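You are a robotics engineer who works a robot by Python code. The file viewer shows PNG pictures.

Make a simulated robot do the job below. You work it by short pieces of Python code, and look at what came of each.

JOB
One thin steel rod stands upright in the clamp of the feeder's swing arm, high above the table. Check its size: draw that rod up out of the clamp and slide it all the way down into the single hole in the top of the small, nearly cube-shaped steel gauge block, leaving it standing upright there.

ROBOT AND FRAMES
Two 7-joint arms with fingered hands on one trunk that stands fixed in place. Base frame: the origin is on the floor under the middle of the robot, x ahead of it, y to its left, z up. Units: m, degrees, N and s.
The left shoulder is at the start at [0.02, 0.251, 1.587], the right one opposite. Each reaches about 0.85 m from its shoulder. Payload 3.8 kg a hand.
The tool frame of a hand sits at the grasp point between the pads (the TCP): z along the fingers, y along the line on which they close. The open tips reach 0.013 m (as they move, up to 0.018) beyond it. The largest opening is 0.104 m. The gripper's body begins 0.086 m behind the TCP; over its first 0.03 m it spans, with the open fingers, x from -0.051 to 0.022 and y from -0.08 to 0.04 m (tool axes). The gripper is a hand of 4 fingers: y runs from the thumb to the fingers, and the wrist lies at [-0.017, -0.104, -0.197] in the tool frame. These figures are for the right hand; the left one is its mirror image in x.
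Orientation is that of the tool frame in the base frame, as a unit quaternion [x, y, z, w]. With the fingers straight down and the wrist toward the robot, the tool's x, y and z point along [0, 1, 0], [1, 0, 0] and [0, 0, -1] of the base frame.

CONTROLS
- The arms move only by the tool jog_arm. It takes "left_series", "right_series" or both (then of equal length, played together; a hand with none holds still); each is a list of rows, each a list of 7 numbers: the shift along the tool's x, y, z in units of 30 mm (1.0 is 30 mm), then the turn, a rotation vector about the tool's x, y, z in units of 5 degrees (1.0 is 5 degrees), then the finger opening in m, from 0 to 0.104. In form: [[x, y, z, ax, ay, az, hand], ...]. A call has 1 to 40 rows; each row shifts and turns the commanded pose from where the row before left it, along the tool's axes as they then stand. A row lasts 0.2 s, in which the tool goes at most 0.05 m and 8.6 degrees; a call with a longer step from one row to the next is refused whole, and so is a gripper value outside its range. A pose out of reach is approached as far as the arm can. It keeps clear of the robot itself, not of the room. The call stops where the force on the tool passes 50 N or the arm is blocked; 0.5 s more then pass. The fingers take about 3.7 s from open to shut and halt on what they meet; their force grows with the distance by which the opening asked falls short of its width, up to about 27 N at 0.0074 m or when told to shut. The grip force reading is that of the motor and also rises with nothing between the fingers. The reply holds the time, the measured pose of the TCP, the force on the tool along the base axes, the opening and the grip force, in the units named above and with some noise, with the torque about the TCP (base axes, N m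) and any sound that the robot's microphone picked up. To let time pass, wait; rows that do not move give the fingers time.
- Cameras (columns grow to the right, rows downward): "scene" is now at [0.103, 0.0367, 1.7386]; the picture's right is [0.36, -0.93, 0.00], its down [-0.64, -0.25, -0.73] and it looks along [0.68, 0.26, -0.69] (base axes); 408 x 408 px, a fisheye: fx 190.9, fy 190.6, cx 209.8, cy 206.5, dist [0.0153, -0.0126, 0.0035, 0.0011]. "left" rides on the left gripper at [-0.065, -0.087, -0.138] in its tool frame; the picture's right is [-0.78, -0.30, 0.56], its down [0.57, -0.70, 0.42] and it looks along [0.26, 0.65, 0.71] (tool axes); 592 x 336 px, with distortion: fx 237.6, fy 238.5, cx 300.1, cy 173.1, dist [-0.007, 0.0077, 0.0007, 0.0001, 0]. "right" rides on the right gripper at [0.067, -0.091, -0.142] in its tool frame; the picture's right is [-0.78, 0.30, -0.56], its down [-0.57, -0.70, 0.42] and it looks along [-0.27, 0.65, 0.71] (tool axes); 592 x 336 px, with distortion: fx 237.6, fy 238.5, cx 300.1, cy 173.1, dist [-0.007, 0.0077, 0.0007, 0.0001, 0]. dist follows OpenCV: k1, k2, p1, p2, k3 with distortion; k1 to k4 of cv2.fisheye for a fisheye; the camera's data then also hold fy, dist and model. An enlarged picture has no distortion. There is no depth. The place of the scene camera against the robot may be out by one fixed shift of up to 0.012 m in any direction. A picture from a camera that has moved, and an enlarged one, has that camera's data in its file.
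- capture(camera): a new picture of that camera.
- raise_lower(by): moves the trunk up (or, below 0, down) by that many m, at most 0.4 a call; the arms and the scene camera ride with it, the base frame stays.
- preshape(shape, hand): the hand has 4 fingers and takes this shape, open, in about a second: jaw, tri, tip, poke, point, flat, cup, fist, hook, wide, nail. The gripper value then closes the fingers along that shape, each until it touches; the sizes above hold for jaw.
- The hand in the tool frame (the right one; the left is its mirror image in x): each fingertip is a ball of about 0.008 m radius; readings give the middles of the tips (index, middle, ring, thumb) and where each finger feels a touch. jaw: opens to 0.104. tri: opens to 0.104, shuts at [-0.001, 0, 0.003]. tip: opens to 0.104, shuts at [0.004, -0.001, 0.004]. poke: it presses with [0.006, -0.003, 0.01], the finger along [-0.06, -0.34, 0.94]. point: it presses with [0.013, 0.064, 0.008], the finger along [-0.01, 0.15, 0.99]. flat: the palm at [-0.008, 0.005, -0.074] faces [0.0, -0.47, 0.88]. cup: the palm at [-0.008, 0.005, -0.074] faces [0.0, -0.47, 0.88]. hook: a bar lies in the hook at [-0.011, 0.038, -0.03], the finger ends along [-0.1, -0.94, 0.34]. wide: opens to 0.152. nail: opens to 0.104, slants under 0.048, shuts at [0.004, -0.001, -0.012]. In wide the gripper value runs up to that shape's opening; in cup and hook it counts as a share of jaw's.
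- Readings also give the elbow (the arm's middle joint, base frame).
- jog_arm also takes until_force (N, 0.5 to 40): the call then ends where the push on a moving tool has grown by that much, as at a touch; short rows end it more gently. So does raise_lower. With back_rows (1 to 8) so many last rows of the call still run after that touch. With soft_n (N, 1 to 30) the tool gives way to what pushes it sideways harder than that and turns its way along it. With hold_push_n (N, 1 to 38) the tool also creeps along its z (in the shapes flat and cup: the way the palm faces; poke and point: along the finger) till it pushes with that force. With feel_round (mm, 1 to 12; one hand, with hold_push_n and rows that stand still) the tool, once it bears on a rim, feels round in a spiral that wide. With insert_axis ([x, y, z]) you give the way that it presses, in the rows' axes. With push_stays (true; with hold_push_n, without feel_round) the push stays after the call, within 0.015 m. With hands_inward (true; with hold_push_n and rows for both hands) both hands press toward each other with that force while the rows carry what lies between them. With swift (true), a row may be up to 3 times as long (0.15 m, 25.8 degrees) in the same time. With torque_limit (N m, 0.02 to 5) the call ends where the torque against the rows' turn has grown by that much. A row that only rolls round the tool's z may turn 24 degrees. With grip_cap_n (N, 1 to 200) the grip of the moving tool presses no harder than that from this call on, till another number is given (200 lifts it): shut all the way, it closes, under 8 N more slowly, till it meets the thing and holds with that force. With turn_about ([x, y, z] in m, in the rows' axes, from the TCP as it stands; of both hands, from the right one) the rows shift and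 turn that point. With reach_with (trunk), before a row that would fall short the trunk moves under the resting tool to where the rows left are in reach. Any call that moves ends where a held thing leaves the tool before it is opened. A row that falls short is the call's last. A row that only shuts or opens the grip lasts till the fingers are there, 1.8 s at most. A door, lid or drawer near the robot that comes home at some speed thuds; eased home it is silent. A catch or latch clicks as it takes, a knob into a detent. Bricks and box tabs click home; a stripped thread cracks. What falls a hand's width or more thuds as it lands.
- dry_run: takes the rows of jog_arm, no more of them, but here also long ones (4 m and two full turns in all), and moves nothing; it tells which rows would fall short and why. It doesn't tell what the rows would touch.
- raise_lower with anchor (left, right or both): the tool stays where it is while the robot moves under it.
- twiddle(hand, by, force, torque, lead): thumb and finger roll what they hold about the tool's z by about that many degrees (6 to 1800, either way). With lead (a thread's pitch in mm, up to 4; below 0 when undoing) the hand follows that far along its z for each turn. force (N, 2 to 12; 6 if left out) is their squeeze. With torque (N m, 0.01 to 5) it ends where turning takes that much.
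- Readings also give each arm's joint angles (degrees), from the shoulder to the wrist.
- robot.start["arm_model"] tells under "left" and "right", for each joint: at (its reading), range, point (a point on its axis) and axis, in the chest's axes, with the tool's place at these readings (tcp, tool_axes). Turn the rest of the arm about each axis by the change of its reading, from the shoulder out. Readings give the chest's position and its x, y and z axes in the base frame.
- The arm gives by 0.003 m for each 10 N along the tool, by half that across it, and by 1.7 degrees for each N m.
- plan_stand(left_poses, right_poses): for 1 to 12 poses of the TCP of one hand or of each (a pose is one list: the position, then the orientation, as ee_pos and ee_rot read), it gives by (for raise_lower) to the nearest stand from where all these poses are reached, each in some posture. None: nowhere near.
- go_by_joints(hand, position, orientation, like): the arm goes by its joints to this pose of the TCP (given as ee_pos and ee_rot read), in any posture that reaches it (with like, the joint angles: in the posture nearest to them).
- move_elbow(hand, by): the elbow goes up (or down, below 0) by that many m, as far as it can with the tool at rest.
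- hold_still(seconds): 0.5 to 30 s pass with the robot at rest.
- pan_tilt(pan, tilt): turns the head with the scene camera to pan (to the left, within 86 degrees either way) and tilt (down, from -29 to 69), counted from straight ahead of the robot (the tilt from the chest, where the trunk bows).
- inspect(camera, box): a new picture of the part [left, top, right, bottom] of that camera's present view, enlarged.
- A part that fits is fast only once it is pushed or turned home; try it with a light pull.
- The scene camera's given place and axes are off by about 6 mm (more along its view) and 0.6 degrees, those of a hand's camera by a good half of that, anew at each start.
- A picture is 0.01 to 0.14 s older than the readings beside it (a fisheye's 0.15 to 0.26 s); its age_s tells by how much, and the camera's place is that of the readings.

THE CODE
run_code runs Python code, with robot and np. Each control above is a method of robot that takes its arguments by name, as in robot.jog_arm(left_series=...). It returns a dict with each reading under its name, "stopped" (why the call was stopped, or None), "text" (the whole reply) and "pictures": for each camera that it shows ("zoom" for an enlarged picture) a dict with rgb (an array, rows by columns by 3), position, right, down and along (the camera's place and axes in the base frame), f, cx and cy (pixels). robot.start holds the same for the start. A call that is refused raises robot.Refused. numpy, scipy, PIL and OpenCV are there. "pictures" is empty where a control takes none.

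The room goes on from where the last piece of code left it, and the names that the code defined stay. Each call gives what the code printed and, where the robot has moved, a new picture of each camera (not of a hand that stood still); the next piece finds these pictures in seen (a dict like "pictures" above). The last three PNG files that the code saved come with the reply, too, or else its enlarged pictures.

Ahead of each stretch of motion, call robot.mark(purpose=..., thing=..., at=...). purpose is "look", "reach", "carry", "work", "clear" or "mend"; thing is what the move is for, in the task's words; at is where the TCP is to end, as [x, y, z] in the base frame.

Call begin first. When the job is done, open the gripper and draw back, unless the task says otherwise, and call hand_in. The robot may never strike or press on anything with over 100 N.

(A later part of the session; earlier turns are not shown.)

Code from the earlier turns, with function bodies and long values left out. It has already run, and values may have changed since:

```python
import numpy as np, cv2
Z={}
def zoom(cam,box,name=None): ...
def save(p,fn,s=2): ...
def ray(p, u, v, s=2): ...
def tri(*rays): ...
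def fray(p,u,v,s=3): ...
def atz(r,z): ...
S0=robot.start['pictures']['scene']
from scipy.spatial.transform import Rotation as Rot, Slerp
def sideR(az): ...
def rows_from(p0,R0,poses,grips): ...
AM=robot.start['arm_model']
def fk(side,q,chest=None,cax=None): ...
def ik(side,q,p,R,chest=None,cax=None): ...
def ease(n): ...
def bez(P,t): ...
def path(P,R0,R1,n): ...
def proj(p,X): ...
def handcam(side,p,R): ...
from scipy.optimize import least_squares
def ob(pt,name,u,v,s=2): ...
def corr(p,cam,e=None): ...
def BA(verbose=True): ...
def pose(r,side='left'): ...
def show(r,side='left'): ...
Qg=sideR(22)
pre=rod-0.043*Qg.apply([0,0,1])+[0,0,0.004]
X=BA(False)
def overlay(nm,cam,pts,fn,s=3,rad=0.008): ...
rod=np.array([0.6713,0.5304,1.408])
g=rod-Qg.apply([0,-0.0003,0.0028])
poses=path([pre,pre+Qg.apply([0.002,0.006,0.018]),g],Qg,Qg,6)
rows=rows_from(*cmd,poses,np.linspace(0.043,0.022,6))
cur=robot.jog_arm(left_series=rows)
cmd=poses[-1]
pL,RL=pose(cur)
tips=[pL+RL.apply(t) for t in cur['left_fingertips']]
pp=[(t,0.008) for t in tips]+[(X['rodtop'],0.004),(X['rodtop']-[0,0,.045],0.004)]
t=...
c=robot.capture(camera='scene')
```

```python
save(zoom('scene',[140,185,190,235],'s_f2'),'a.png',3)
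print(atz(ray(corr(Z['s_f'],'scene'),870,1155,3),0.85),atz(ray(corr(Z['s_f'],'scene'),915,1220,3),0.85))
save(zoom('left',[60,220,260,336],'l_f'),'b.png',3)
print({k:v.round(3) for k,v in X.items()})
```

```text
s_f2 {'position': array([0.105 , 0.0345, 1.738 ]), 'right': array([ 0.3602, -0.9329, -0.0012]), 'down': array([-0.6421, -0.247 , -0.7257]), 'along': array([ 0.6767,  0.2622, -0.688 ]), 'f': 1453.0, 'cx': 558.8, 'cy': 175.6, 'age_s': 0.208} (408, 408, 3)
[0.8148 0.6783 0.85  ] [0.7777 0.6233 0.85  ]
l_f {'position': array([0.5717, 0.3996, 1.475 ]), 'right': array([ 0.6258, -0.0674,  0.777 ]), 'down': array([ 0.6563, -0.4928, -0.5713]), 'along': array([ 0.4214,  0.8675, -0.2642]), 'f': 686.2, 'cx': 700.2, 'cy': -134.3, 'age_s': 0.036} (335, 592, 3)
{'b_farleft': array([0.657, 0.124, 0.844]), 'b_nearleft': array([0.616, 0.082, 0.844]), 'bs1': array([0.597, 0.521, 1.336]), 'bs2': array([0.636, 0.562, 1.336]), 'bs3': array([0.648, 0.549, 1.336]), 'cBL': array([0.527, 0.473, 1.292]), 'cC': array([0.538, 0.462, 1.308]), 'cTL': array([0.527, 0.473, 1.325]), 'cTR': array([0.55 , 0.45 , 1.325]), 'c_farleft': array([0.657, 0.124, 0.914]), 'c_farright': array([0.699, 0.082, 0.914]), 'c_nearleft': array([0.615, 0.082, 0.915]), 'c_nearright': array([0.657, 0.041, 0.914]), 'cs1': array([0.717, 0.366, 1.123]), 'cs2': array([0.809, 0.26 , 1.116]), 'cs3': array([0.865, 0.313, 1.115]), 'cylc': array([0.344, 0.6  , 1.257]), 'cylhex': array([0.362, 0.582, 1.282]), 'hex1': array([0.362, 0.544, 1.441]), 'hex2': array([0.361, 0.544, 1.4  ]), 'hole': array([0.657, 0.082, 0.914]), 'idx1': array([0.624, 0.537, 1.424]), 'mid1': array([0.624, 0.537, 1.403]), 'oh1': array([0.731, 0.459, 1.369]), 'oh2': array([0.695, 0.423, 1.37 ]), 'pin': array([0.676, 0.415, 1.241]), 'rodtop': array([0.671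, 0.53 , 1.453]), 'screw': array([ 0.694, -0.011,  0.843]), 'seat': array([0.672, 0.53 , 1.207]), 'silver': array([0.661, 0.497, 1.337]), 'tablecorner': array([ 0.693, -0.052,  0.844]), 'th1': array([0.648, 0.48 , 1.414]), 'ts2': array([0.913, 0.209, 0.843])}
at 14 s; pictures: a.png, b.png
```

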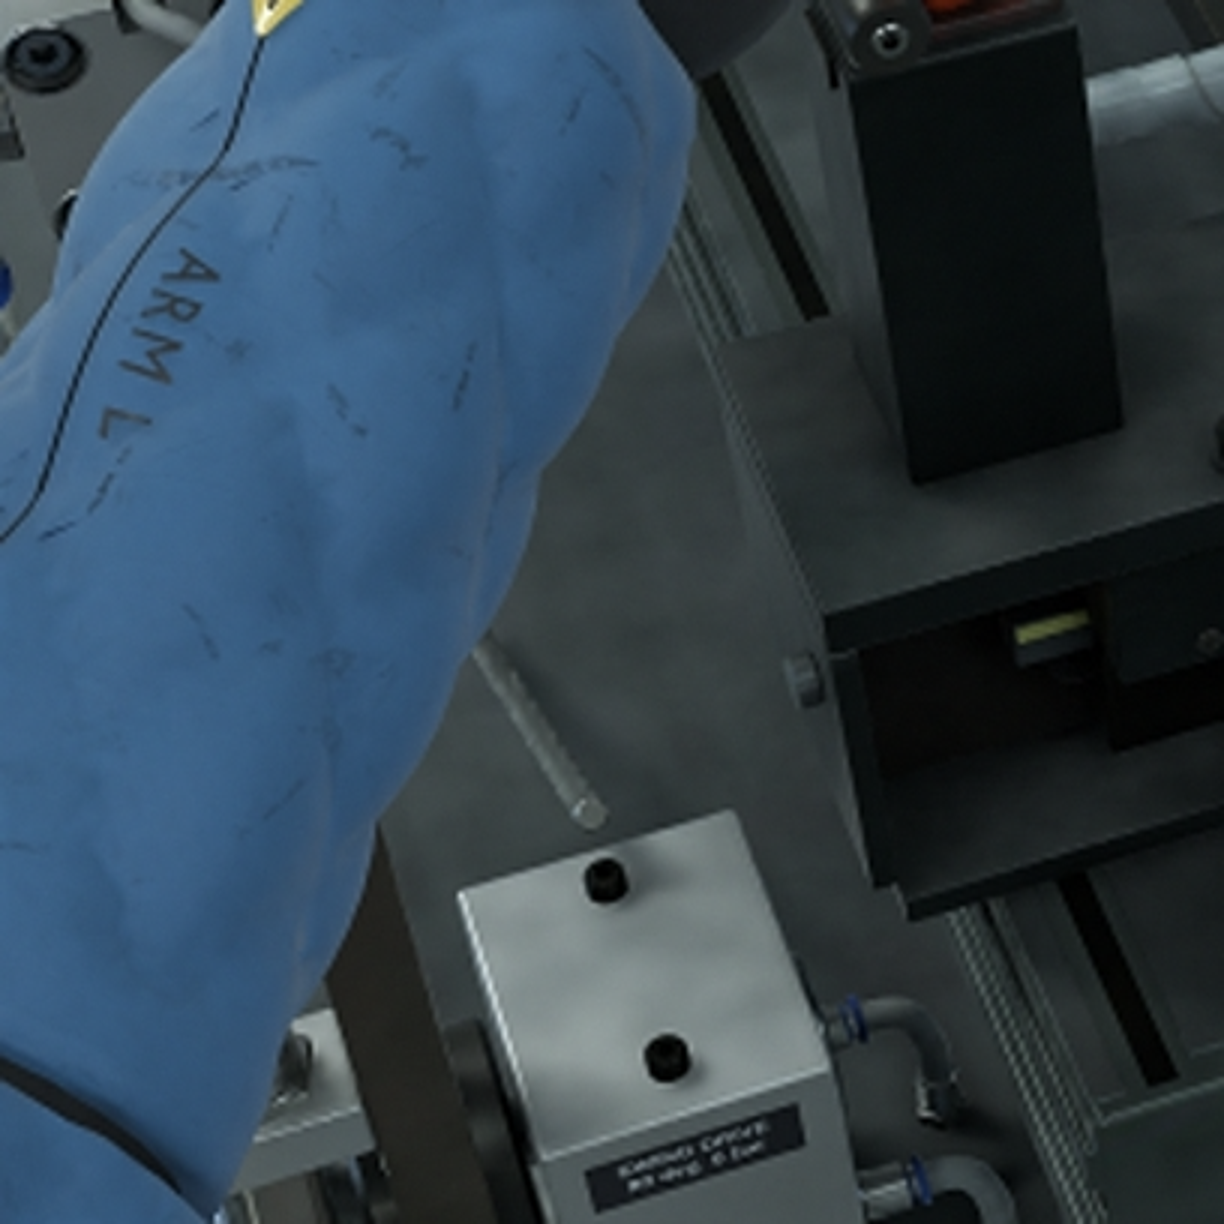

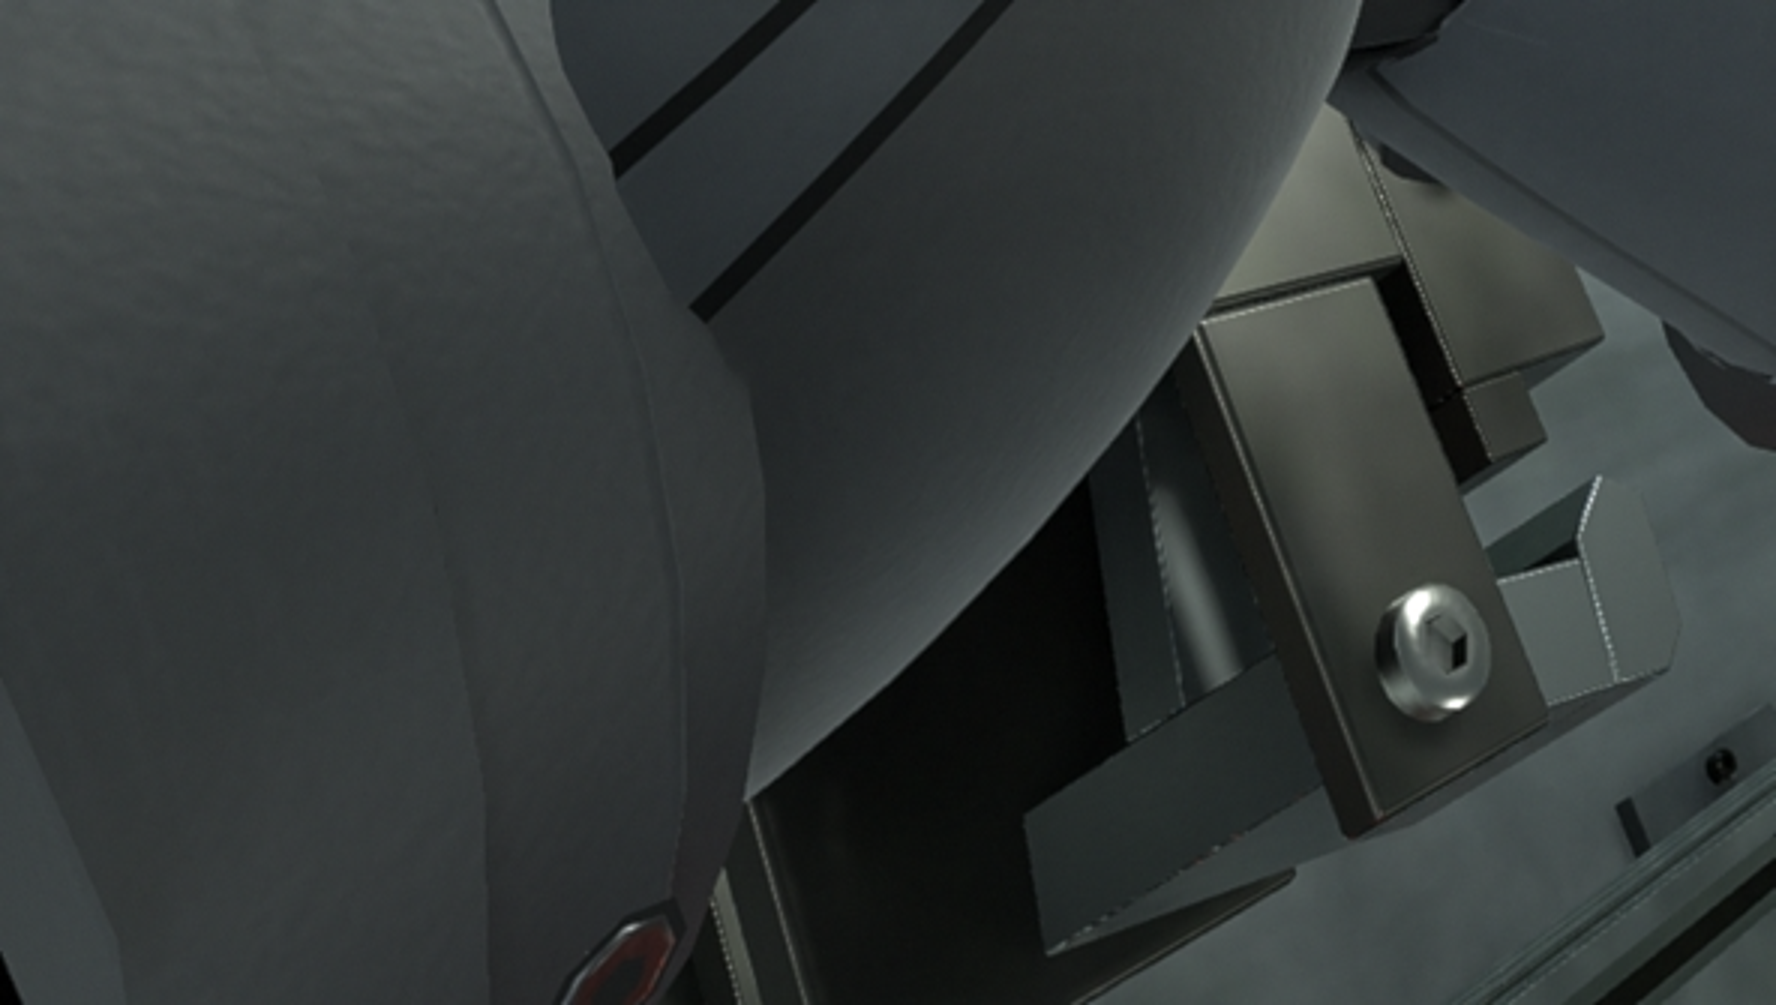

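```python
def uv(x): x=np.array(x);return np.array([(x[0]+x[1])/2**.5,(x[1]-x[0])/2**.5,x[2]]).round(3)
def xy(u,v,z): return np.array([(u-v)/2**.5,(u+v)/2**.5,z])
e1=atz(ray(corr(Z['s_f2'],'scene'),591,811,3),0.852);e2=atz(ray(corr(Z['s_f2'],'scene'),487,650,3),0.852)
dr=(e2-e1)/np.linalg.norm(e2-e1);print(e1,uv(e1),e1+0.25*dr,uv(e1+0.25*dr))
import time
def stand(p,Q):
    t=robot.plan_stand(left_poses=[[float(v) for v in p]+[float(v) for v in Q.as_quat()]]);return t
t0=time.time()
Q=sideR(-28)
print(stand([1.3,0.25,1.0],Q))
for z in (1.5,1.3,1.2,1.1,1.0,0.9,0.8):
    out=[]
    for x in np.arange(0.8,1.35,0.05):
        t=stand([x,0.251,z],Q);out.append((round(float(x),2),t.get('by')))
    print(z,out,round(time.time()-t0,1))
```

```text
[0.7711 0.6132 0.852 ] [ 0.979 -0.112  0.852] [0.91582179 0.81705191 0.852     ] [ 1.225 -0.07   0.852]
{'stopped': None, 'text': 'by: None', 'by': None, 'pictures': {}}
1.5 [(0.8, -0.1), (0.85, None), (0.9, None), (0.95, None), (1.0, None), (1.05, None), (1.1, None), (1.15, None), (1.2, None), (1.25, None), (1.3, None)] 1.4
1.3 [(0.8, -0.4), (0.85, -0.4), (0.9, None), (0.95, None), (1.0, None), (1.05, None), (1.1, None), (1.15, None), (1.2, None), (1.25, None), (1.3, None)] 2.7
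1.2 [(0.8, -0.5), (0.85, -0.6), (0.9, -0.6), (0.95, None), (1.0, None), (1.05, None), (1.1, None), (1.15, None), (1.2, None), (1.25, None), (1.3, None)] 4.0
1.1 [(0.8, -0.5), (0.85, -0.7), (0.9, -0.7), (0.95, -0.7), (1.0, None), (1.05, None), (1.1, None), (1.15, None), (1.2, None), (1.25, None), (1.3, None)] 5.2
1.0 [(0.8, -0.5), (0.85, -0.6), (0.9, -0.7), (0.95, -0.7), (1.0, None), (1.05, None), (1.1, None), (1.15, None), (1.2, None), (1.25, None), (1.3, None)] 6.5
0.9 [(0.8, -0.6), (0.85, -0.7), (0.9, -0.7), (0.95, -0.7), (1.0, None), (1.05, None), (1.1, None), (1.15, None), (1.2, None), (1.25, None), (1.3, None)] 7.7
0.8 [(0.8, -0.6), (0.85, -0.7), (0.9, -0.7), (0.95, -0.7), (1.0, None), (1.05, None), (1.1, None), (1.15, None), (1.2, None), (1.25, None), (1.3, None)] 9.1
at 14 s; pictures: scene
```

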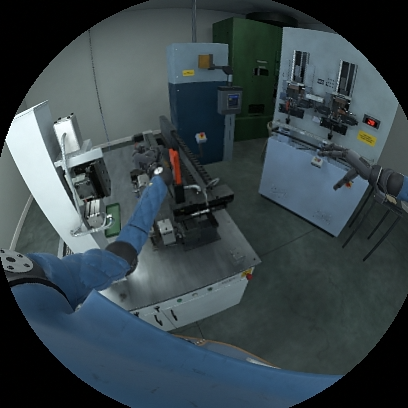

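```python
W=np.array([0.017,-0.104,-0.197])
def aimR(d):
    # orientation whose wrist->TCP vector lies along d
    d=np.array(d,float);d/=np.linalg.norm(d);Q0=sideR(-28);w=Q0.apply(-W);w/=np.linalg.norm(w)
    ax=np.cross(w,d);s=np.linalg.norm(ax)
    return Rot.from_rotvec(ax/s*np.arctan2(s,w@d))*Q0
c0=np.array([0.15,0.251,0.89]);pts=[]
for az,el in [(0,0),(30,0),(60,0),(-15,0),(0,-30),(30,-30),(30,15),(0,12),(60,-20)]:
    d=np.array([np.cos(np.radians(az))*np.cos(np.radians(el)),np.sin(np.radians(az))*np.cos(np.radians(el)),np.sin(np.radians(el))]);Q=aimR(d)
    lo,hi=0.6,1.0;b=None
    for i in range(8):
        m=(lo+hi)/2;t=stand(c0+m*d,Q)['by']
        if t is None:hi=m
        else: lo=m;b=t
    print(az,el,round(lo,3),b);pts.append(c0+lo*d)
s=least_squares(lambda x:[np.linalg.norm(p-x[:3])-x[3] for p in pts],[.15,.25,.89,.83]);print(s.x,s.fun.round(3))
def downR(az,pitch=0,roll=0):
    return Rot.from_euler('z',az,degrees=True)*Rot.from_euler('y',-pitch,degrees=True)*Rot.from_euler('x',roll,degrees=True)*Rot.from_quat([2**-.5,2**-.5,0,0])
gp=e1+0.02*dr+[0,0,0.008]
for az in (-35,-15,0,20,35,55):
    print(az,[(pt,stand(gp,downR(az,pt))['by']) for pt in (0,10,20,30,40)])
```

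```text
0 0 0.842 -0.7
30 0 0.839 -0.7
60 0 0.828 -0.7
-15 0 0.842 -0.7
0 -30 0.845 -0.7
30 -30 0.841 -0.7
30 15 0.834 -0.7
0 12 0.839 -0.7
60 -20 0.831 -0.7
[0.17654879 0.24995125 0.87837476 0.81608477] [-0.     0.001  0.     0.     0.    -0.001 -0.    -0.    -0.   ]
-35 [(0, None), (10, None), (20, None), (30, None), (40, None)]
-15 [(0, None), (10, None), (20, None), (30, None), (40, None)]
0 [(0, None), (10, None), (20, None), (30, -0.7), (40, -0.7)]
20 [(0, None), (10, None), (20, -0.7), (30, -0.7), (40, -0.7)]
35 [(0, None), (10, None), (20, -0.7), (30, -0.7), (40, -0.7)]
55 [(0, None), (10, None), (20, -0.7), (30, -0.7), (40, -0.7)]
at 14 s; pictures: scene
```

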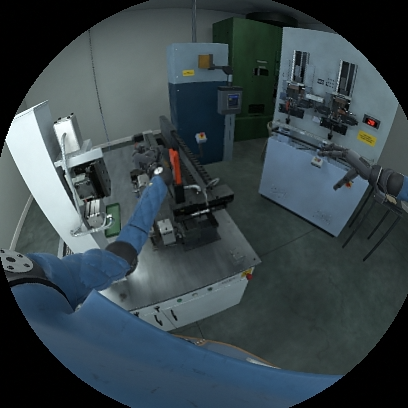

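```python
pL,RL=cmd
Q1=downR(-15,25);p1=np.array([0.55,0.28,1.50])
print(np.degrees((RL.inv()*Q1).magnitude()))
n=20;sl=Slerp([0,1],Rot.concatenate([RL,Q1]))
P=[pL,pL+[-0.07,-0.04,0.07],p1+[0.0,0.12,0.0],p1]
poses=[(bez(P,t),sl(min(1,t**1.3))) for t in np.clip(ease(n),0,1)]
q=cur['left_joint angles']
for i,(p,R) in enumerate(poses):
    q,e=ik('left',q,p,R);pts=fk('left',q)[2]
    if i%2: print(uv(p),q.round(0),'elb',uv(pts[3]),'wr',uv(pts[5]),'kn',uv(p+R.apply([0.03,0.05,-0.03])),'cam',uv(p+R.apply([-0.065,-0.087,-0.138])),round(e,4))
rows=rows_from(pL,RL,poses,0.022)
print(np.linalg.norm(np.array(rows)[:,3:6],axis=1).max()*5,robot.dry_run(left_series=rows)['text'])
S0c=corr(S0,'scene')
for n_,a,z in [('colNL',(300,848),.86),('colNR',(360,825),.86),('colFR',(352,768),.86),('plateNR',(379,838),.86),('plateFR',(366,752),.86),('rack',(243,912),.845),('rack2',(232,868),.89),('trayNR',(361,700),.87),('trayFR',(357,609),.87),('armbase',(465,750),.845)]:
    print(n_,uv(atz(fray(S0c,*a),z)))
```

```text
127.15374268007297
[ 0.832 -0.095  1.421] [ 33.  13.   1.  74. -67. -53. 156.] elb [0.382 0.078 1.338] wr [ 0.61  -0.105  1.402] kn [ 0.826 -0.035  1.394] cam [ 0.67  -0.118  1.483] 0.0
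[ 0.811 -0.092  1.437] [ 28.  15.   1.  85. -61. -52. 144.] elb [0.373 0.104 1.324] wr [ 0.589 -0.082  1.414] kn [ 0.81  -0.03   1.416] cam [ 0.646 -0.108  1.495] 0.0
[ 0.784 -0.092  1.453] [ 22.  20.   0.  96. -51. -50. 131.] elb [0.369 0.142 1.315] wr [ 0.565 -0.053  1.429] kn [ 0.791 -0.028  1.441] cam [ 0.616 -0.097  1.506] 0.0
[ 0.753 -0.096  1.468] [ 17.  28.  -2. 106. -38. -49. 117.] elb [0.377 0.193 1.322] wr [ 0.544 -0.021  1.448] kn [ 0.77  -0.033  1.469] cam [ 0.584 -0.085  1.516] 0.0
[ 0.72  -0.105  1.48 ] [ 13.  40.  -5. 114. -23. -50. 106.] elb [0.398 0.248 1.351] wr [0.527 0.008 1.474] kn [ 0.747 -0.047  1.495] cam [ 0.553 -0.076  1.527] 0.0
[ 0.686 -0.119  1.489] [ 14.  54.  -9. 120.  -7. -49.  96.] elb [0.427 0.292 1.404] wr [0.517 0.026 1.507] kn [ 0.722 -0.072  1.518] cam [ 0.525 -0.07   1.539] 0.0
[ 0.655 -0.136  1.495] [ 22.  65. -18. 123.  10. -47.  85.] elb [0.453 0.312 1.464] wr [0.514 0.03  1.544] kn [ 0.697 -0.105  1.534] cam [ 0.502 -0.071  1.552] 0.0001
[ 0.626 -0.156  1.498] [ 37.  69. -29. 122.  28. -48.  66.] elb [0.471 0.302 1.499] wr [0.513 0.018 1.58 ] kn [ 0.671 -0.142  1.544] cam [ 0.484 -0.079  1.566] 0.0001
[ 0.603 -0.175  1.5  ] [ 50.  66. -37. 120.  44. -54.  47.] elb [0.486 0.275 1.509] wr [ 0.513 -0.005  1.612] kn [ 0.648 -0.177  1.548] cam [ 0.471 -0.092  1.579] 0.0
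[ 0.587 -0.191  1.5  ] [ 58.  61. -41. 117.  52. -61.  34.] elb [0.497 0.245 1.514] wr [ 0.513 -0.029  1.634] kn [ 0.629 -0.204  1.548] cam [ 0.462 -0.105  1.588] 0.0
8.749459717874025 every row is in reach
left fingertips at the last pose, as now bent (base frame): [[0.563, 0.267, 1.505], [0.569, 0.285, 1.506], [0.527, 0.316, 1.547], [0.531, 0.283, 1.49]]
colNL [0.643 0.349 0.86 ]
colNR [0.657 0.224 0.86 ]
colFR [0.788 0.224 0.86 ]
plateNR [0.62  0.192 0.86 ]
plateFR [0.816 0.191 0.86 ]
rack [0.55  0.49  0.845]
rack2 [0.618 0.482 0.89 ]
trayNR [0.947 0.185 0.87 ]
trayFR [1.253 0.175 0.87 ]
armbase [ 0.763 -0.002  0.845]
at 14 s; pictures: scene
```

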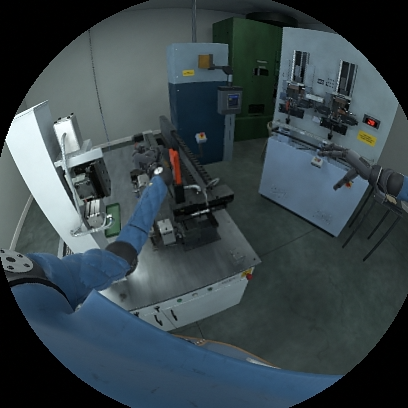

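```python
n=22
poses=[(bez(P,t),sl(min(1,t**1.3))) for t in np.clip(ease(n),0,1)]
rows=rows_from(pL,RL,poses,0.022)
robot.mark(purpose='mend',thing='steel rod',at=[float(v) for v in p1])
cur=robot.jog_arm(left_series=rows);cmd=poses[-1];show(cur)
save(zoom('scene',[115,165,205,255],'s_m1'),'a.png',3)
c=handcam('left',*cmd);print([proj(c,x).round() for x in (e1,e1+0.25*dr,xy(0.76,0,0.85))])
```

```text
time_s: 19.2
left_ee_pos: [0.5478, 0.2792, 1.5032]
left_ee_rot: [0.775, 0.593, 0.133, 0.173]
left_contact_force: [-0.5, -0.3, -0.5]
left_moment: [0.0, 0.02, 0.02]
left_gripper_width: 0.0215
left_grasp_force: 0.1
left_shape: tri
left_fingertips: [[-0.0084, 0.0185, 0.0044], [0.0119, 0.0189, 0.0042], [0.0301, -0.0071, -0.0545], [0.0004, -0.0194, 0.0028]]
left_joint angles: [56.9, 61.5, -39.4, 118.1, 51.8, -61.9, 34.7]
left_elbow: [0.1753, 0.5252, 1.5132]
left joints allow a turn about the tool's z of: [200.0, -130.0]
trunk travel left (down, up): [-0.737, 0.02]
chest position: [0.0039, -0.0005, 1.5861]
chest axes: [[1.0, 0.0001, -0.0031], [-0.0001, 1.0, -0.0001], [0.0031, 0.0001, 1.0]]
head pan, tilt: [21.1, 43.3]
s_m1 {'position': array([0.1048, 0.0347, 1.7385]), 'right': array([ 0.3602, -0.9329, -0.001 ]), 'down': array([-0.642 , -0.2471, -0.7258]), 'along': array([ 0.6768,  0.2621, -0.6879]), 'f': 773.6, 'cx': 427.5, 'cy': 187.2, 'age_s': 0.203} (408, 408, 3)
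[array([343., 415.]), array([277., 401.]), array([430., 555.])]
at 19 s; pictures: scene, left, a.png
```

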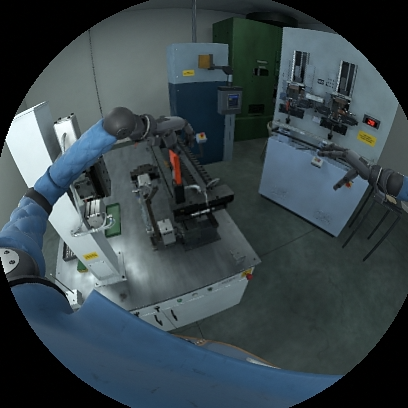

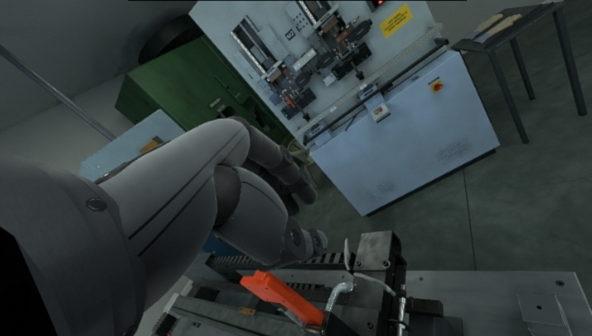

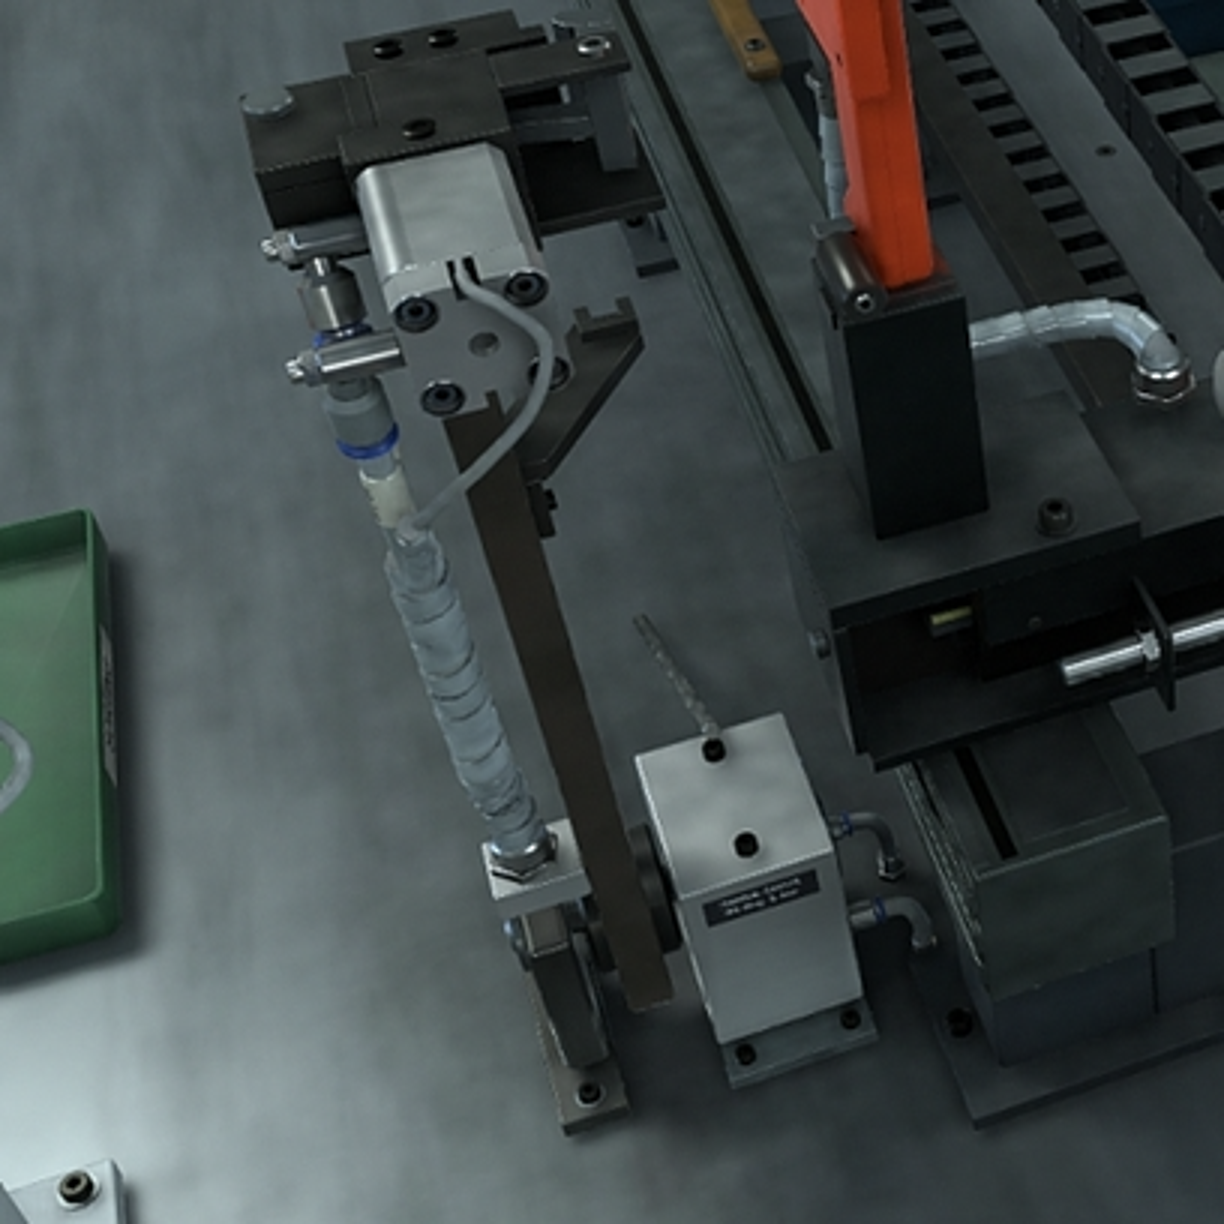

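```python
def enh(p,fn,s=3,lo=1,hi=99.5):
    a=p['rgb'].astype(float);l,h=np.percentile(a,[lo,hi]);a=(np.clip((a-l)/(h-l),0,1)**0.7*255).astype(np.uint8);save(a,fn,s)
enh(zoom('scene',[145,198,180,233],'s_m2'),'a.png')
P_=corr(Z['s_m1'],'scene')
print('far end',uv(atz(ray(P_,640,620,3),0.85)),'near',uv(atz(ray(P_,712,735,3),0.85)))
print('drive screws',[uv(tri(ray(P_,*a,3),ray(corr(Z['r_rod'],'right'),*b),ray(corr(Z['l_car'],'left'),*c_))[0]) for a,b,c_ in [((713,747),(187,355),(412,627)),((746,842),(191,443),(483,643))]])
enh(zoom('right',[10,160,120,240],'r_m2'),'b.png')
```

```text
s_m2 {'position': array([0.1048, 0.0347, 1.7385]), 'right': array([ 0.3602, -0.9329, -0.001 ]), 'down': array([-0.642 , -0.2471, -0.7258]), 'along': array([ 0.6768,  0.2621, -0.6879]), 'f': 1522.0, 'cx': 593.5, 'cy': 128.3, 'age_s': 0.203} (408, 408, 3)
far end [ 1.065 -0.095  0.85 ] near [ 0.965 -0.111  0.85 ]
drive screws [array([ 0.848, -0.102,  0.962]), array([ 0.787, -0.102,  0.962])]
r_m2 {'position': array([ 0.5194, -0.2602,  1.517 ]), 'right': array([ 0.572 , -0.5503,  0.6083]), 'down': array([ 0.3683, -0.4904, -0.7899]), 'along': array([ 0.7329,  0.6758, -0.0779]), 'f': 995.7, 'cx': 1278.2, 'cy': 55.2, 'age_s': 0.035} (335, 592, 3)
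at 19 s; pictures: a.png, b.png
```

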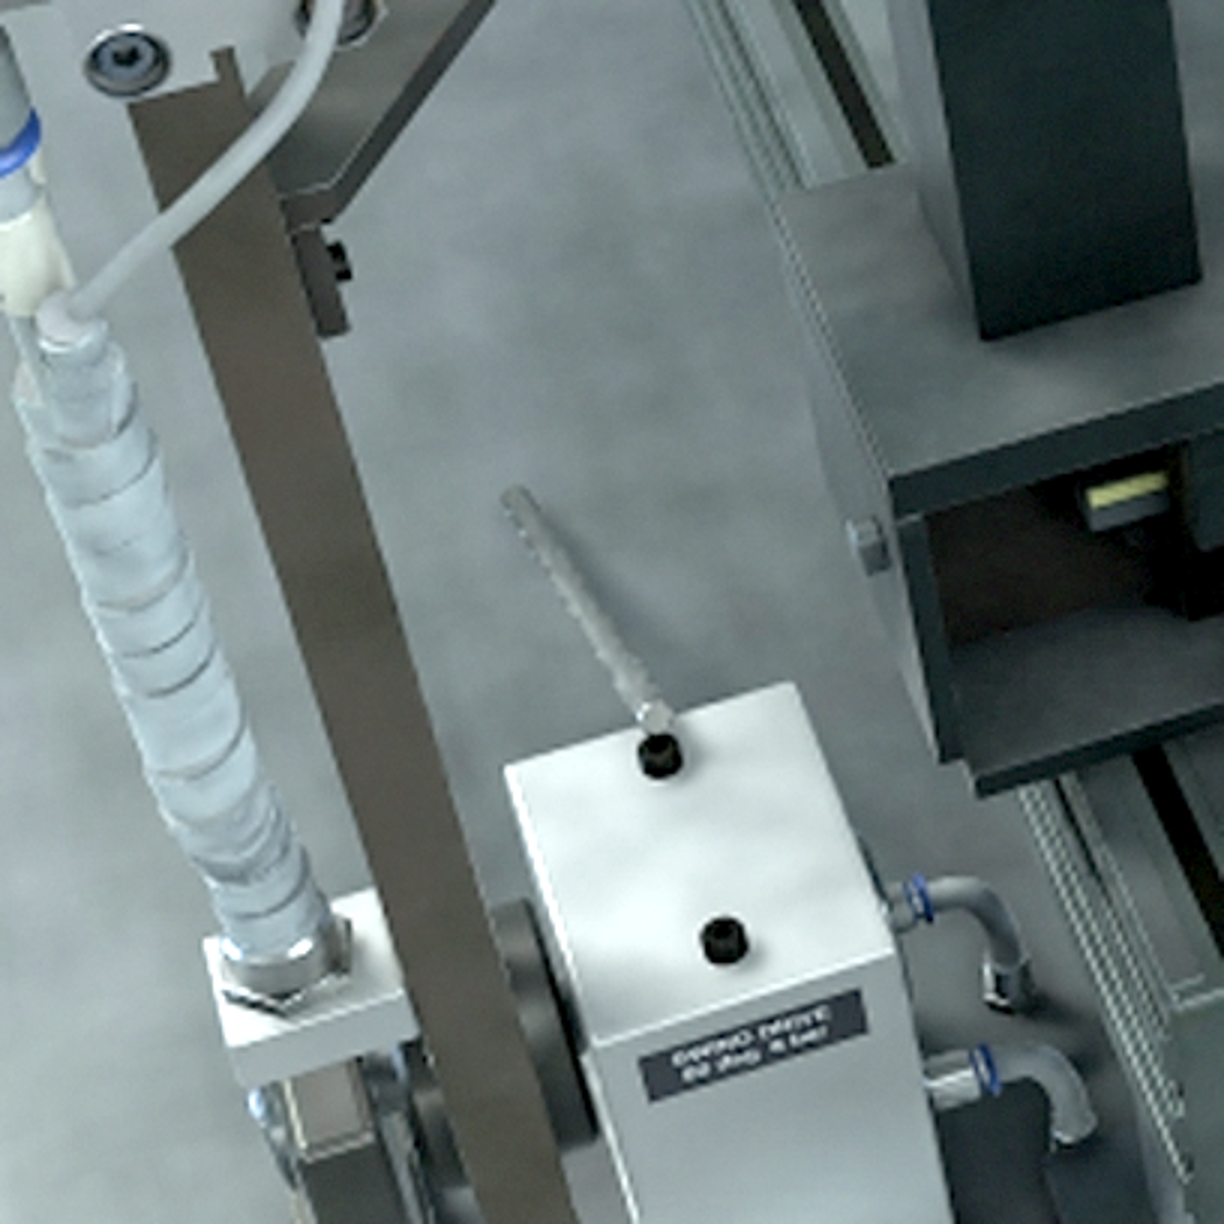

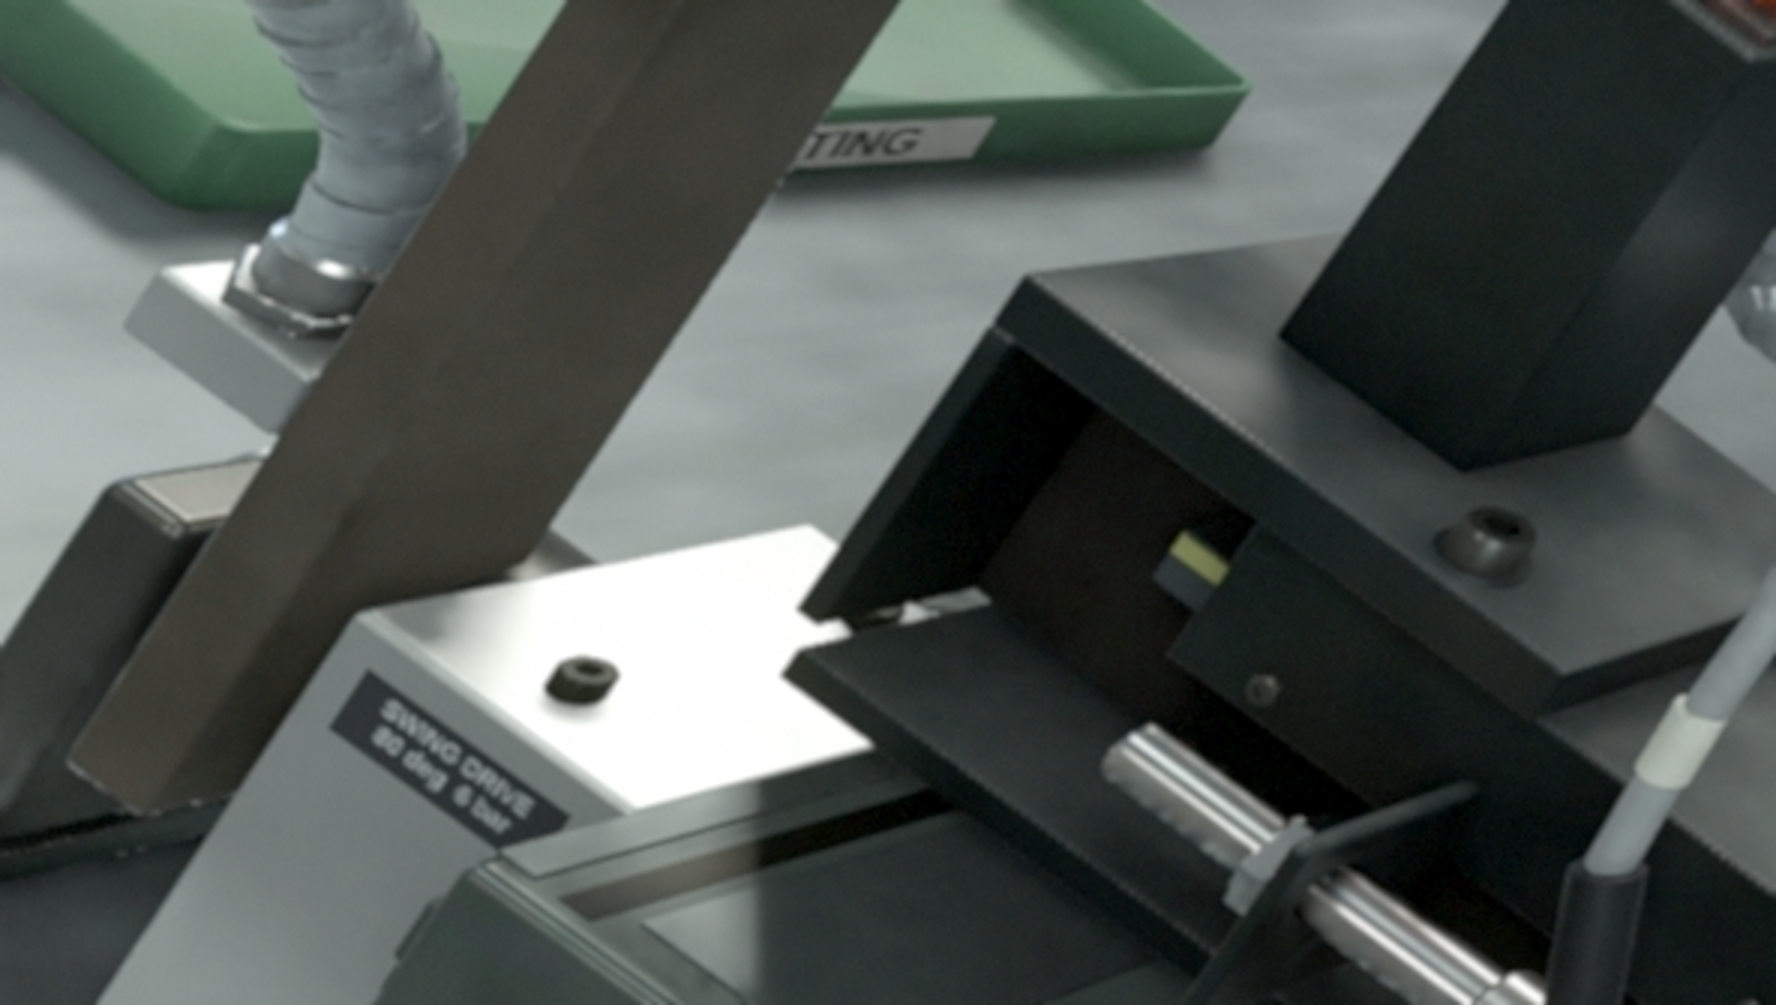

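```python
SH={-0.7:np.array([0.1765,0.25,0.8784])}
for by in (-0.3,-0.4,-0.5,-0.6):
    c0=np.array([0.08,0.251,1.587+by]);pts=[]
    for az,el in [(0,-5),(0,-40),(30,-20),(0,-70)]:
        d=np.array([np.cos(np.radians(az))*np.cos(np.radians(el)),np.sin(np.radians(az))*np.cos(np.radians(el)),np.sin(np.radians(el))]);Q=aimR(d)
        lo,hi=0.68,0.94
        for i in range(7):
            m=(lo+hi)/2;t=stand(c0+m*d,Q)['by']
            if t is None or t<by-0.01:hi=m
            else: lo=m
        pts.append(c0+lo*d)
    s=least_squares(lambda x:[np.linalg.norm(p-[x[0],0.25,x[1]])-0.816 for p in pts],[c0[0],c0[2]]);print(by,s.x,s.fun.round(3));SH[by]=np.array([s.x[0],0.25,s.x[1]])
A=corr(Z['s_m2'],'scene');B=corr(Z['r_m2'],'right');A1=corr(Z['s_m1'],'scene')
for n_,a,b in [('drive FL',ray(A,505,767,3),ray(B,809,526,3)),('drive NL',ray(A,592,1046,3),ray(B,358,613,3)),('brk NL top',ray(A,227,1047,3),ray(B,160,269,3)),('brk NL bot',ray(A,242,1090,3),ray(B,124,326,3)),('arm bot NL',ray(A1,632,1010,3),ray(B,68,762,3)),('arm bot NR',ray(A1,674,999,3),ray(B,148,812,3)),('car NL top',ray(A,890,476,3),ray(B,1029,278,3)),('bear top',ray(A,305,1158,3),ray(B,112,488,3)),('trayFR',ray(A1,88,512,3),ray(B,1247,86,3))]:
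    x,e=tri(a,b);print(n_,uv(x),e)
print('drive FR',uv(atz(ray(A,793,683,3),0.957)),'brk FL',uv(atz(ray(A,203,940,3),0.99)))
print(np.linalg.norm(np.array(AM['left']['point'][3])-AM['left']['point'][1]),np.linalg.norm(np.array(AM['left']['point'][5])-AM['left']['point'][3]))
for q4 in (2,10,20,30,40): 
    pts=fk('left',[50,30,0,q4,0,0,0])[2];print(q4,np.linalg.norm(pts[5]-pts[1]))
```

```text
-0.3 [-0.04345342  1.3411631 ] [-0.003  0.008 -0.002 -0.005]
-0.4 [-0.02118884  1.24071965] [-0.003  0.009 -0.003 -0.005]
-0.5 [0.01017141 1.1411532 ] [-0.003  0.009 -0.002 -0.005]
-0.6 [0.05143532 1.04164587] [-0.004  0.011 -0.003 -0.006]
drive FL [ 0.854 -0.068  0.965] [0.0002, 0.0002]
drive NL [ 0.765 -0.068  0.965] [0.0002, 0.0002]
brk NL top [0.765 0.002 1.   ] [0.0004, 0.0004]
brk NL bot [0.766 0.002 0.985] [0.0004, 0.0004]
arm bot NL [ 0.766 -0.037  0.901] [0.0001, 0.0001]
arm bot NR [ 0.765 -0.055  0.902] [0.001, 0.001]
car NL top [ 0.75  -0.151  1.118] [0.0002, 0.0002]
bear top [ 0.775 -0.005  0.946] [0.0001, 0.0001]
trayFR [1.241 0.17  0.881] [0.0016, 0.0016]
drive FR [ 0.861 -0.137  0.957] brk FL [0.805 0.002 0.99 ]
0.323725640010179 0.29913298046186754
2 0.6209786736384713
10 0.6228448645080771
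20 0.620917422428925
30 0.6142718916527972
40 0.6029590951713343
at 19 s; pictures: scene
```

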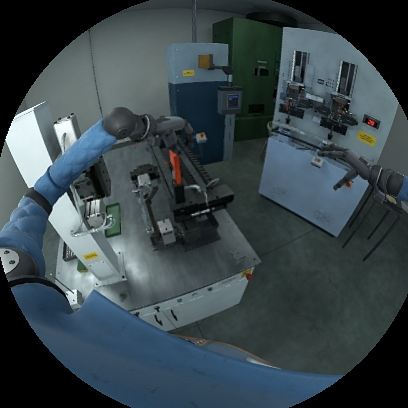

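```python
# how far can the wrist really go?
pL,RL=cmd;sh=np.array([0.02,0.249,1.587]);Q=downR(0,40)
for dist in (0.59,0.60,0.61,0.615,0.62):
    d=np.array([0.94,0.34,0]);p=sh+dist*d-Q.apply(W)
    print(dist,robot.dry_run(left_series=rows_from(pL,RL,[(p,Q)],0.022))['text'].split('\n')[0][:200])
BOX={'table':([0.453,-0.53,0.5],[2.2,0.9,0.85]),'drive':([0.765,-0.137,0.85],[0.857,-0.055,0.965]),'sarm':([0.763,-0.056,0.9],[0.83,-0.036,1.3]),'brk':([0.763,-0.04,0.98],[0.805,0.003,1.0]),'hose':([0.71,-0.035,1.0],[0.81,0.002,1.3]),'bear':([0.773,-0.035,0.85],[0.85,0.002,0.948]),'foot':([0.74,-0.03,0.85],[0.88,0.002,0.862]),
'car':([0.72,-0.49,1.03],[0.88,-0.148,1.125]),'rail':([0.68,-0.37,0.85],[2,-0.168,1.025]),'orange':([0.76,-0.225,1.1],[0.86,-0.175,1.39]),'clamp':([0.69,-0.135,1.26],[0.86,0.01,1.34]),'seatb':([0.77,-0.115,1.16],[0.865,-0.05,1.21]),
'col':([0.64,0.222,0.85],[0.8,0.36,1.75]),'colplate':([0.615,0.188,0.85],[0.82,0.39,0.868]),'tray':([0.93,0.168,0.85],[1.26,0.32,0.883]),'press':([0.62,0.07,1.34],[0.78,0.23,1.7]),'lowcyl':([0.61,0.10,1.19],[0.78,0.3,1.3]),'rack':([0.53,0.47,0.85],[0.63,0.7,1.12]),'block':([0.49,-0.438,0.85],[0.555,-0.375,0.92])}
BN=list(BOX);BL=np.array([BOX[k][0] for k in BN]);BH=np.array([BOX[k][1] for k in BN])
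MU=np.array([[1,1,0],[-1,1,0],[0,0,2**.5]])/2**.5
def hand_sph(o):
    h=o/2+0.008;S=[]
    for x in (-0.01,0.011): S+=[(x,h,0.003,.01),(x,h+0.012,-0.012,.012),(x,h*0.6+0.03,-0.035,.013),(x,0.03,-0.07,.015)]
    S+=[(0.037,0.03,-0.07,.015),(0.036,0.015,-0.035,.014),(0,-h,0.003,.011),(0,-h-0.008,-0.018,.013),(0,-h*0.6-0.027,-0.042,.017),(0,-0.04,-0.075,.02)]
    S+=[(0.015,0.005,-0.09,.037),(0.016,-0.035,-0.12,.038),(0.017,-0.07,-0.153,.041),(0.017,-0.104,-0.197,.04),(-0.068,-0.097,-0.152,.024),(-0.04,-0.085,-0.15,.014)]
    return np.array(S)
def clear(p,R,o,arm=None,skip=()):
    S=hand_sph(o);C_=p+R.apply(S[:,:3]);rad=S[:,3];nm=['h%d'%i for i in range(len(S))]
    if arm is not None:
        sh,el,wr=arm;t=np.linspace(0,1,9)[:,None]
        C_=np.r_[C_,sh+t*(el-sh),el+t*(wr-el)];rad=np.r_[rad,np.linspace(.055,.046,9),np.linspace(.046,.038,9)];nm+=['up%d'%i for i in range(9)]+['fo%d'%i for i in range(9)]
    U=C_@MU.T;D=np.linalg.norm(np.maximum(0,np.maximum(BL[None]-U[:,None],U[:,None]-BH[None])),axis=2)-rad[:,None]
    for k in skip:D[:,BN.index(k)]=9
    i,j=np.unravel_index(D.argmin(),D.shape);return round(float(D[i,j]),3),nm[i],BN[j]
def shoulder(by): return np.array([np.interp(-by,[0,.3,.4,.5,.6,.7,.74],[.02,.025,.047,.078,.12,.1765,.203]),0.25,1.587+by-0.008])
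def elbow(sh,wr,sw):
    d=wr-sh;L=np.linalg.norm(d);d/=L;a=(0.3237**2-0.2991**2+L*L)/(2*L);h=np.sqrt(max(0,0.3237**2-a*a))
    l=np.cross([0,0,1],d);l/=np.linalg.norm(l);up=np.cross(d,l)
    return sh+a*d+h*(np.cos(np.radians(sw))*l+np.sin(np.radians(sw))*up)
top=xy(0.846,-0.101,0.973);foot=xy(1.063,-0.095,0.853);ra=(foot-top)/np.linalg.norm(foot-top)
def graspR(psi,phi,a=None):
    a=ra if a is None else a
    r_=np.cross(a,[0,0,1]);r_/=np.linalg.norm(r_);up=np.cross(r_,a)
    y=np.cos(np.radians(psi))*up+np.sin(np.radians(psi))*r_;z0=np.cross(a,y);f=np.radians(phi)
    return Rot.from_matrix(np.c_[np.cos(f)*a-np.sin(f)*z0,y,np.cos(f)*z0+np.sin(f)*a])
res=[]
for phi in range(0,65,5):
    best=None
    for by in np.arange(-0.56,-0.71,-0.01):
        for s_ in (0.045,0.055,0.065,0.08,0.095):
            for psi in range(0,100,10):
                R=graspR(psi,phi);p=top+s_*ra-R.apply([0,0,0.003]);sh=shoulder(by);wr=p+R.apply(W);L=np.linalg.norm(wr-sh)
                if L>0.608: continue
                c=clear(p,R,0.04,(sh,elbow(sh,wr,50),wr))
                if best is None or c[0]>best[0][0]:best=(c,round(by,2),s_,psi,round(L,3),uv(wr))
    print(phi,best)
```

```text
0.59 every row is in reach
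0.6 every row is in reach
0.61 every row is in reach
0.615 every row is in reach
0.62 every row is in reach
0 ((0.017, 'h12', 'drive'), np.float64(-0.68), 0.065, 20, np.float64(0.607), array([0.897, 0.124, 0.908]))
5 ((0.019, 'h17', 'table'), np.float64(-0.68), 0.08, 20, np.float64(0.605), array([0.895, 0.125, 0.909]))
10 ((0.023, 'h12', 'drive'), np.float64(-0.64), 0.08, 20, np.float64(0.605), array([0.88 , 0.123, 0.917]))
15 ((0.032, 'up3', 'table'), np.float64(-0.69), 0.095, 30, np.float64(0.606), array([0.896, 0.124, 0.952]))
20 ((0.029, 'h18', 'brk'), np.float64(-0.64), 0.095, 30, np.float64(0.605), array([0.88 , 0.12 , 0.958]))
25 ((0.02, 'h18', 'brk'), np.float64(-0.65), 0.095, 40, np.float64(0.606), array([0.883, 0.111, 0.997]))
30 ((0.011, 'h18', 'hose'), np.float64(-0.62), 0.08, 50, np.float64(0.607), array([0.871, 0.096, 1.039]))
35 ((0.002, 'h18', 'hose'), np.float64(-0.56), 0.065, 50, np.float64(0.593), array([0.841, 0.09 , 1.048]))
40 ((-0.006, 'h12', 'drive'), np.float64(-0.56), 0.065, 30, np.float64(0.544), array([0.793, 0.092, 0.99 ]))
45 ((-0.006, 'h13', 'bear'), np.float64(-0.56), 0.08, 30, np.float64(0.543), array([0.791, 0.082, 0.985]))
50 ((-0.006, 'h18', 'bear'), np.float64(-0.56), 0.095, 30, np.float64(0.543), array([0.79 , 0.072, 0.979]))
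55 ((-0.013, 'h16', 'hose'), np.float64(-0.56), 0.095, 40, np.float64(0.543), array([0.791, 0.063, 1.004]))
60 ((-0.021, 'h16', 'hose'), np.float64(-0.56), 0.095, 50, np.float64(0.544), array([0.791, 0.051, 1.025]))
at 19 s; pictures: scene
```

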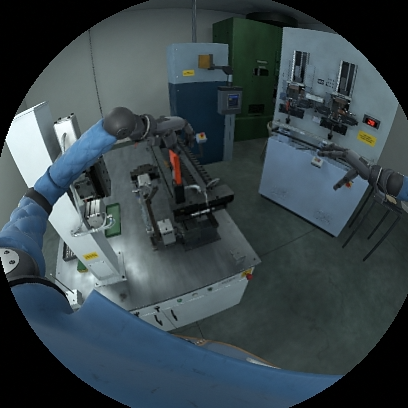

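```python
robot.mark(purpose='mend',thing='steel rod',at=[0.55,0.28,1.10])
cur=robot.raise_lower(by=-0.4);print(cur['text'])
sc=robot.capture(camera='scene')['pictures']['scene']
def zoomat(cam,x,half,name):
    p=robot.capture(camera=cam)['pictures'][cam];c=proj(corr(p,cam),x);hw=half*(1 if cam=='scene' else 592/336)
    H,Wd=p['rgb'].shape[:2]
    box=[max(0,c[0]-hw),max(0,c[1]-half),min(Wd,c[0]+hw),min(H,c[1]+half)]
    Z[name]=robot.inspect(camera=cam,box=[int(round(v)) for v in box])['pictures']['zoom'];return Z[name]
enh(zoomat('scene',xy(0.88,-0.08,0.95),24,'s_m3'),'a.png')
```

```text
time_s: 24.5
left_ee_pos: [0.5471, 0.2799, 1.1019]
left_ee_rot: [0.775, 0.593, 0.133, 0.173]
left_contact_force: [-1.0, 0.1, 1.0]
left_moment: [0.06, -0.03, -0.01]
left_gripper_width: 0.0215
left_grasp_force: 0.1
left_shape: tri
left_fingertips: [[-0.0084, 0.0185, 0.0044], [0.0119, 0.0189, 0.0042], [0.0301, -0.0071, -0.0545], [0.0004, -0.0194, 0.0028]]
left_joint angles: [50.7, 60.7, -24.2, 126.1, 51.5, -68.8, 33.7]
left_elbow: [0.1938, 0.5269, 1.0838]
right_ee_pos: [0.6623, -0.1566, 1.0754]
right_ee_rot: [0.256, 0.894, 0.353, 0.101]
right_contact_force: [-0.4, 0.0, -0.4]
right_moment: [-0.02, -0.01, -0.03]
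right_gripper_width: 0.1039
right_grasp_force: 0.0
right_shape: jaw
right_fingertips: [[0.012, 0.0592, 0.0029], [-0.0109, 0.06, 0.0041], [-0.0347, 0.0597, -0.0001], [0.0003, -0.0601, 0.0009]]
right_joint angles: [110.6, 45.5, -120.3, 80.3, -154.5, -28.2, -108.3]
right_elbow: [0.2978, -0.4655, 1.2325]
trunk travel left (down, up): [-0.337, 0.42]
chest position: [0.042, 0.0002, 1.186]
chest axes: [[0.9945, 0.0, -0.1052], [0.0, 1.0, -0.0002], [0.1052, 0.0002, 0.9945]]
head pan, tilt: [21.1, 43.3]
at 24 s; pictures: scene, right, left, a.png
```

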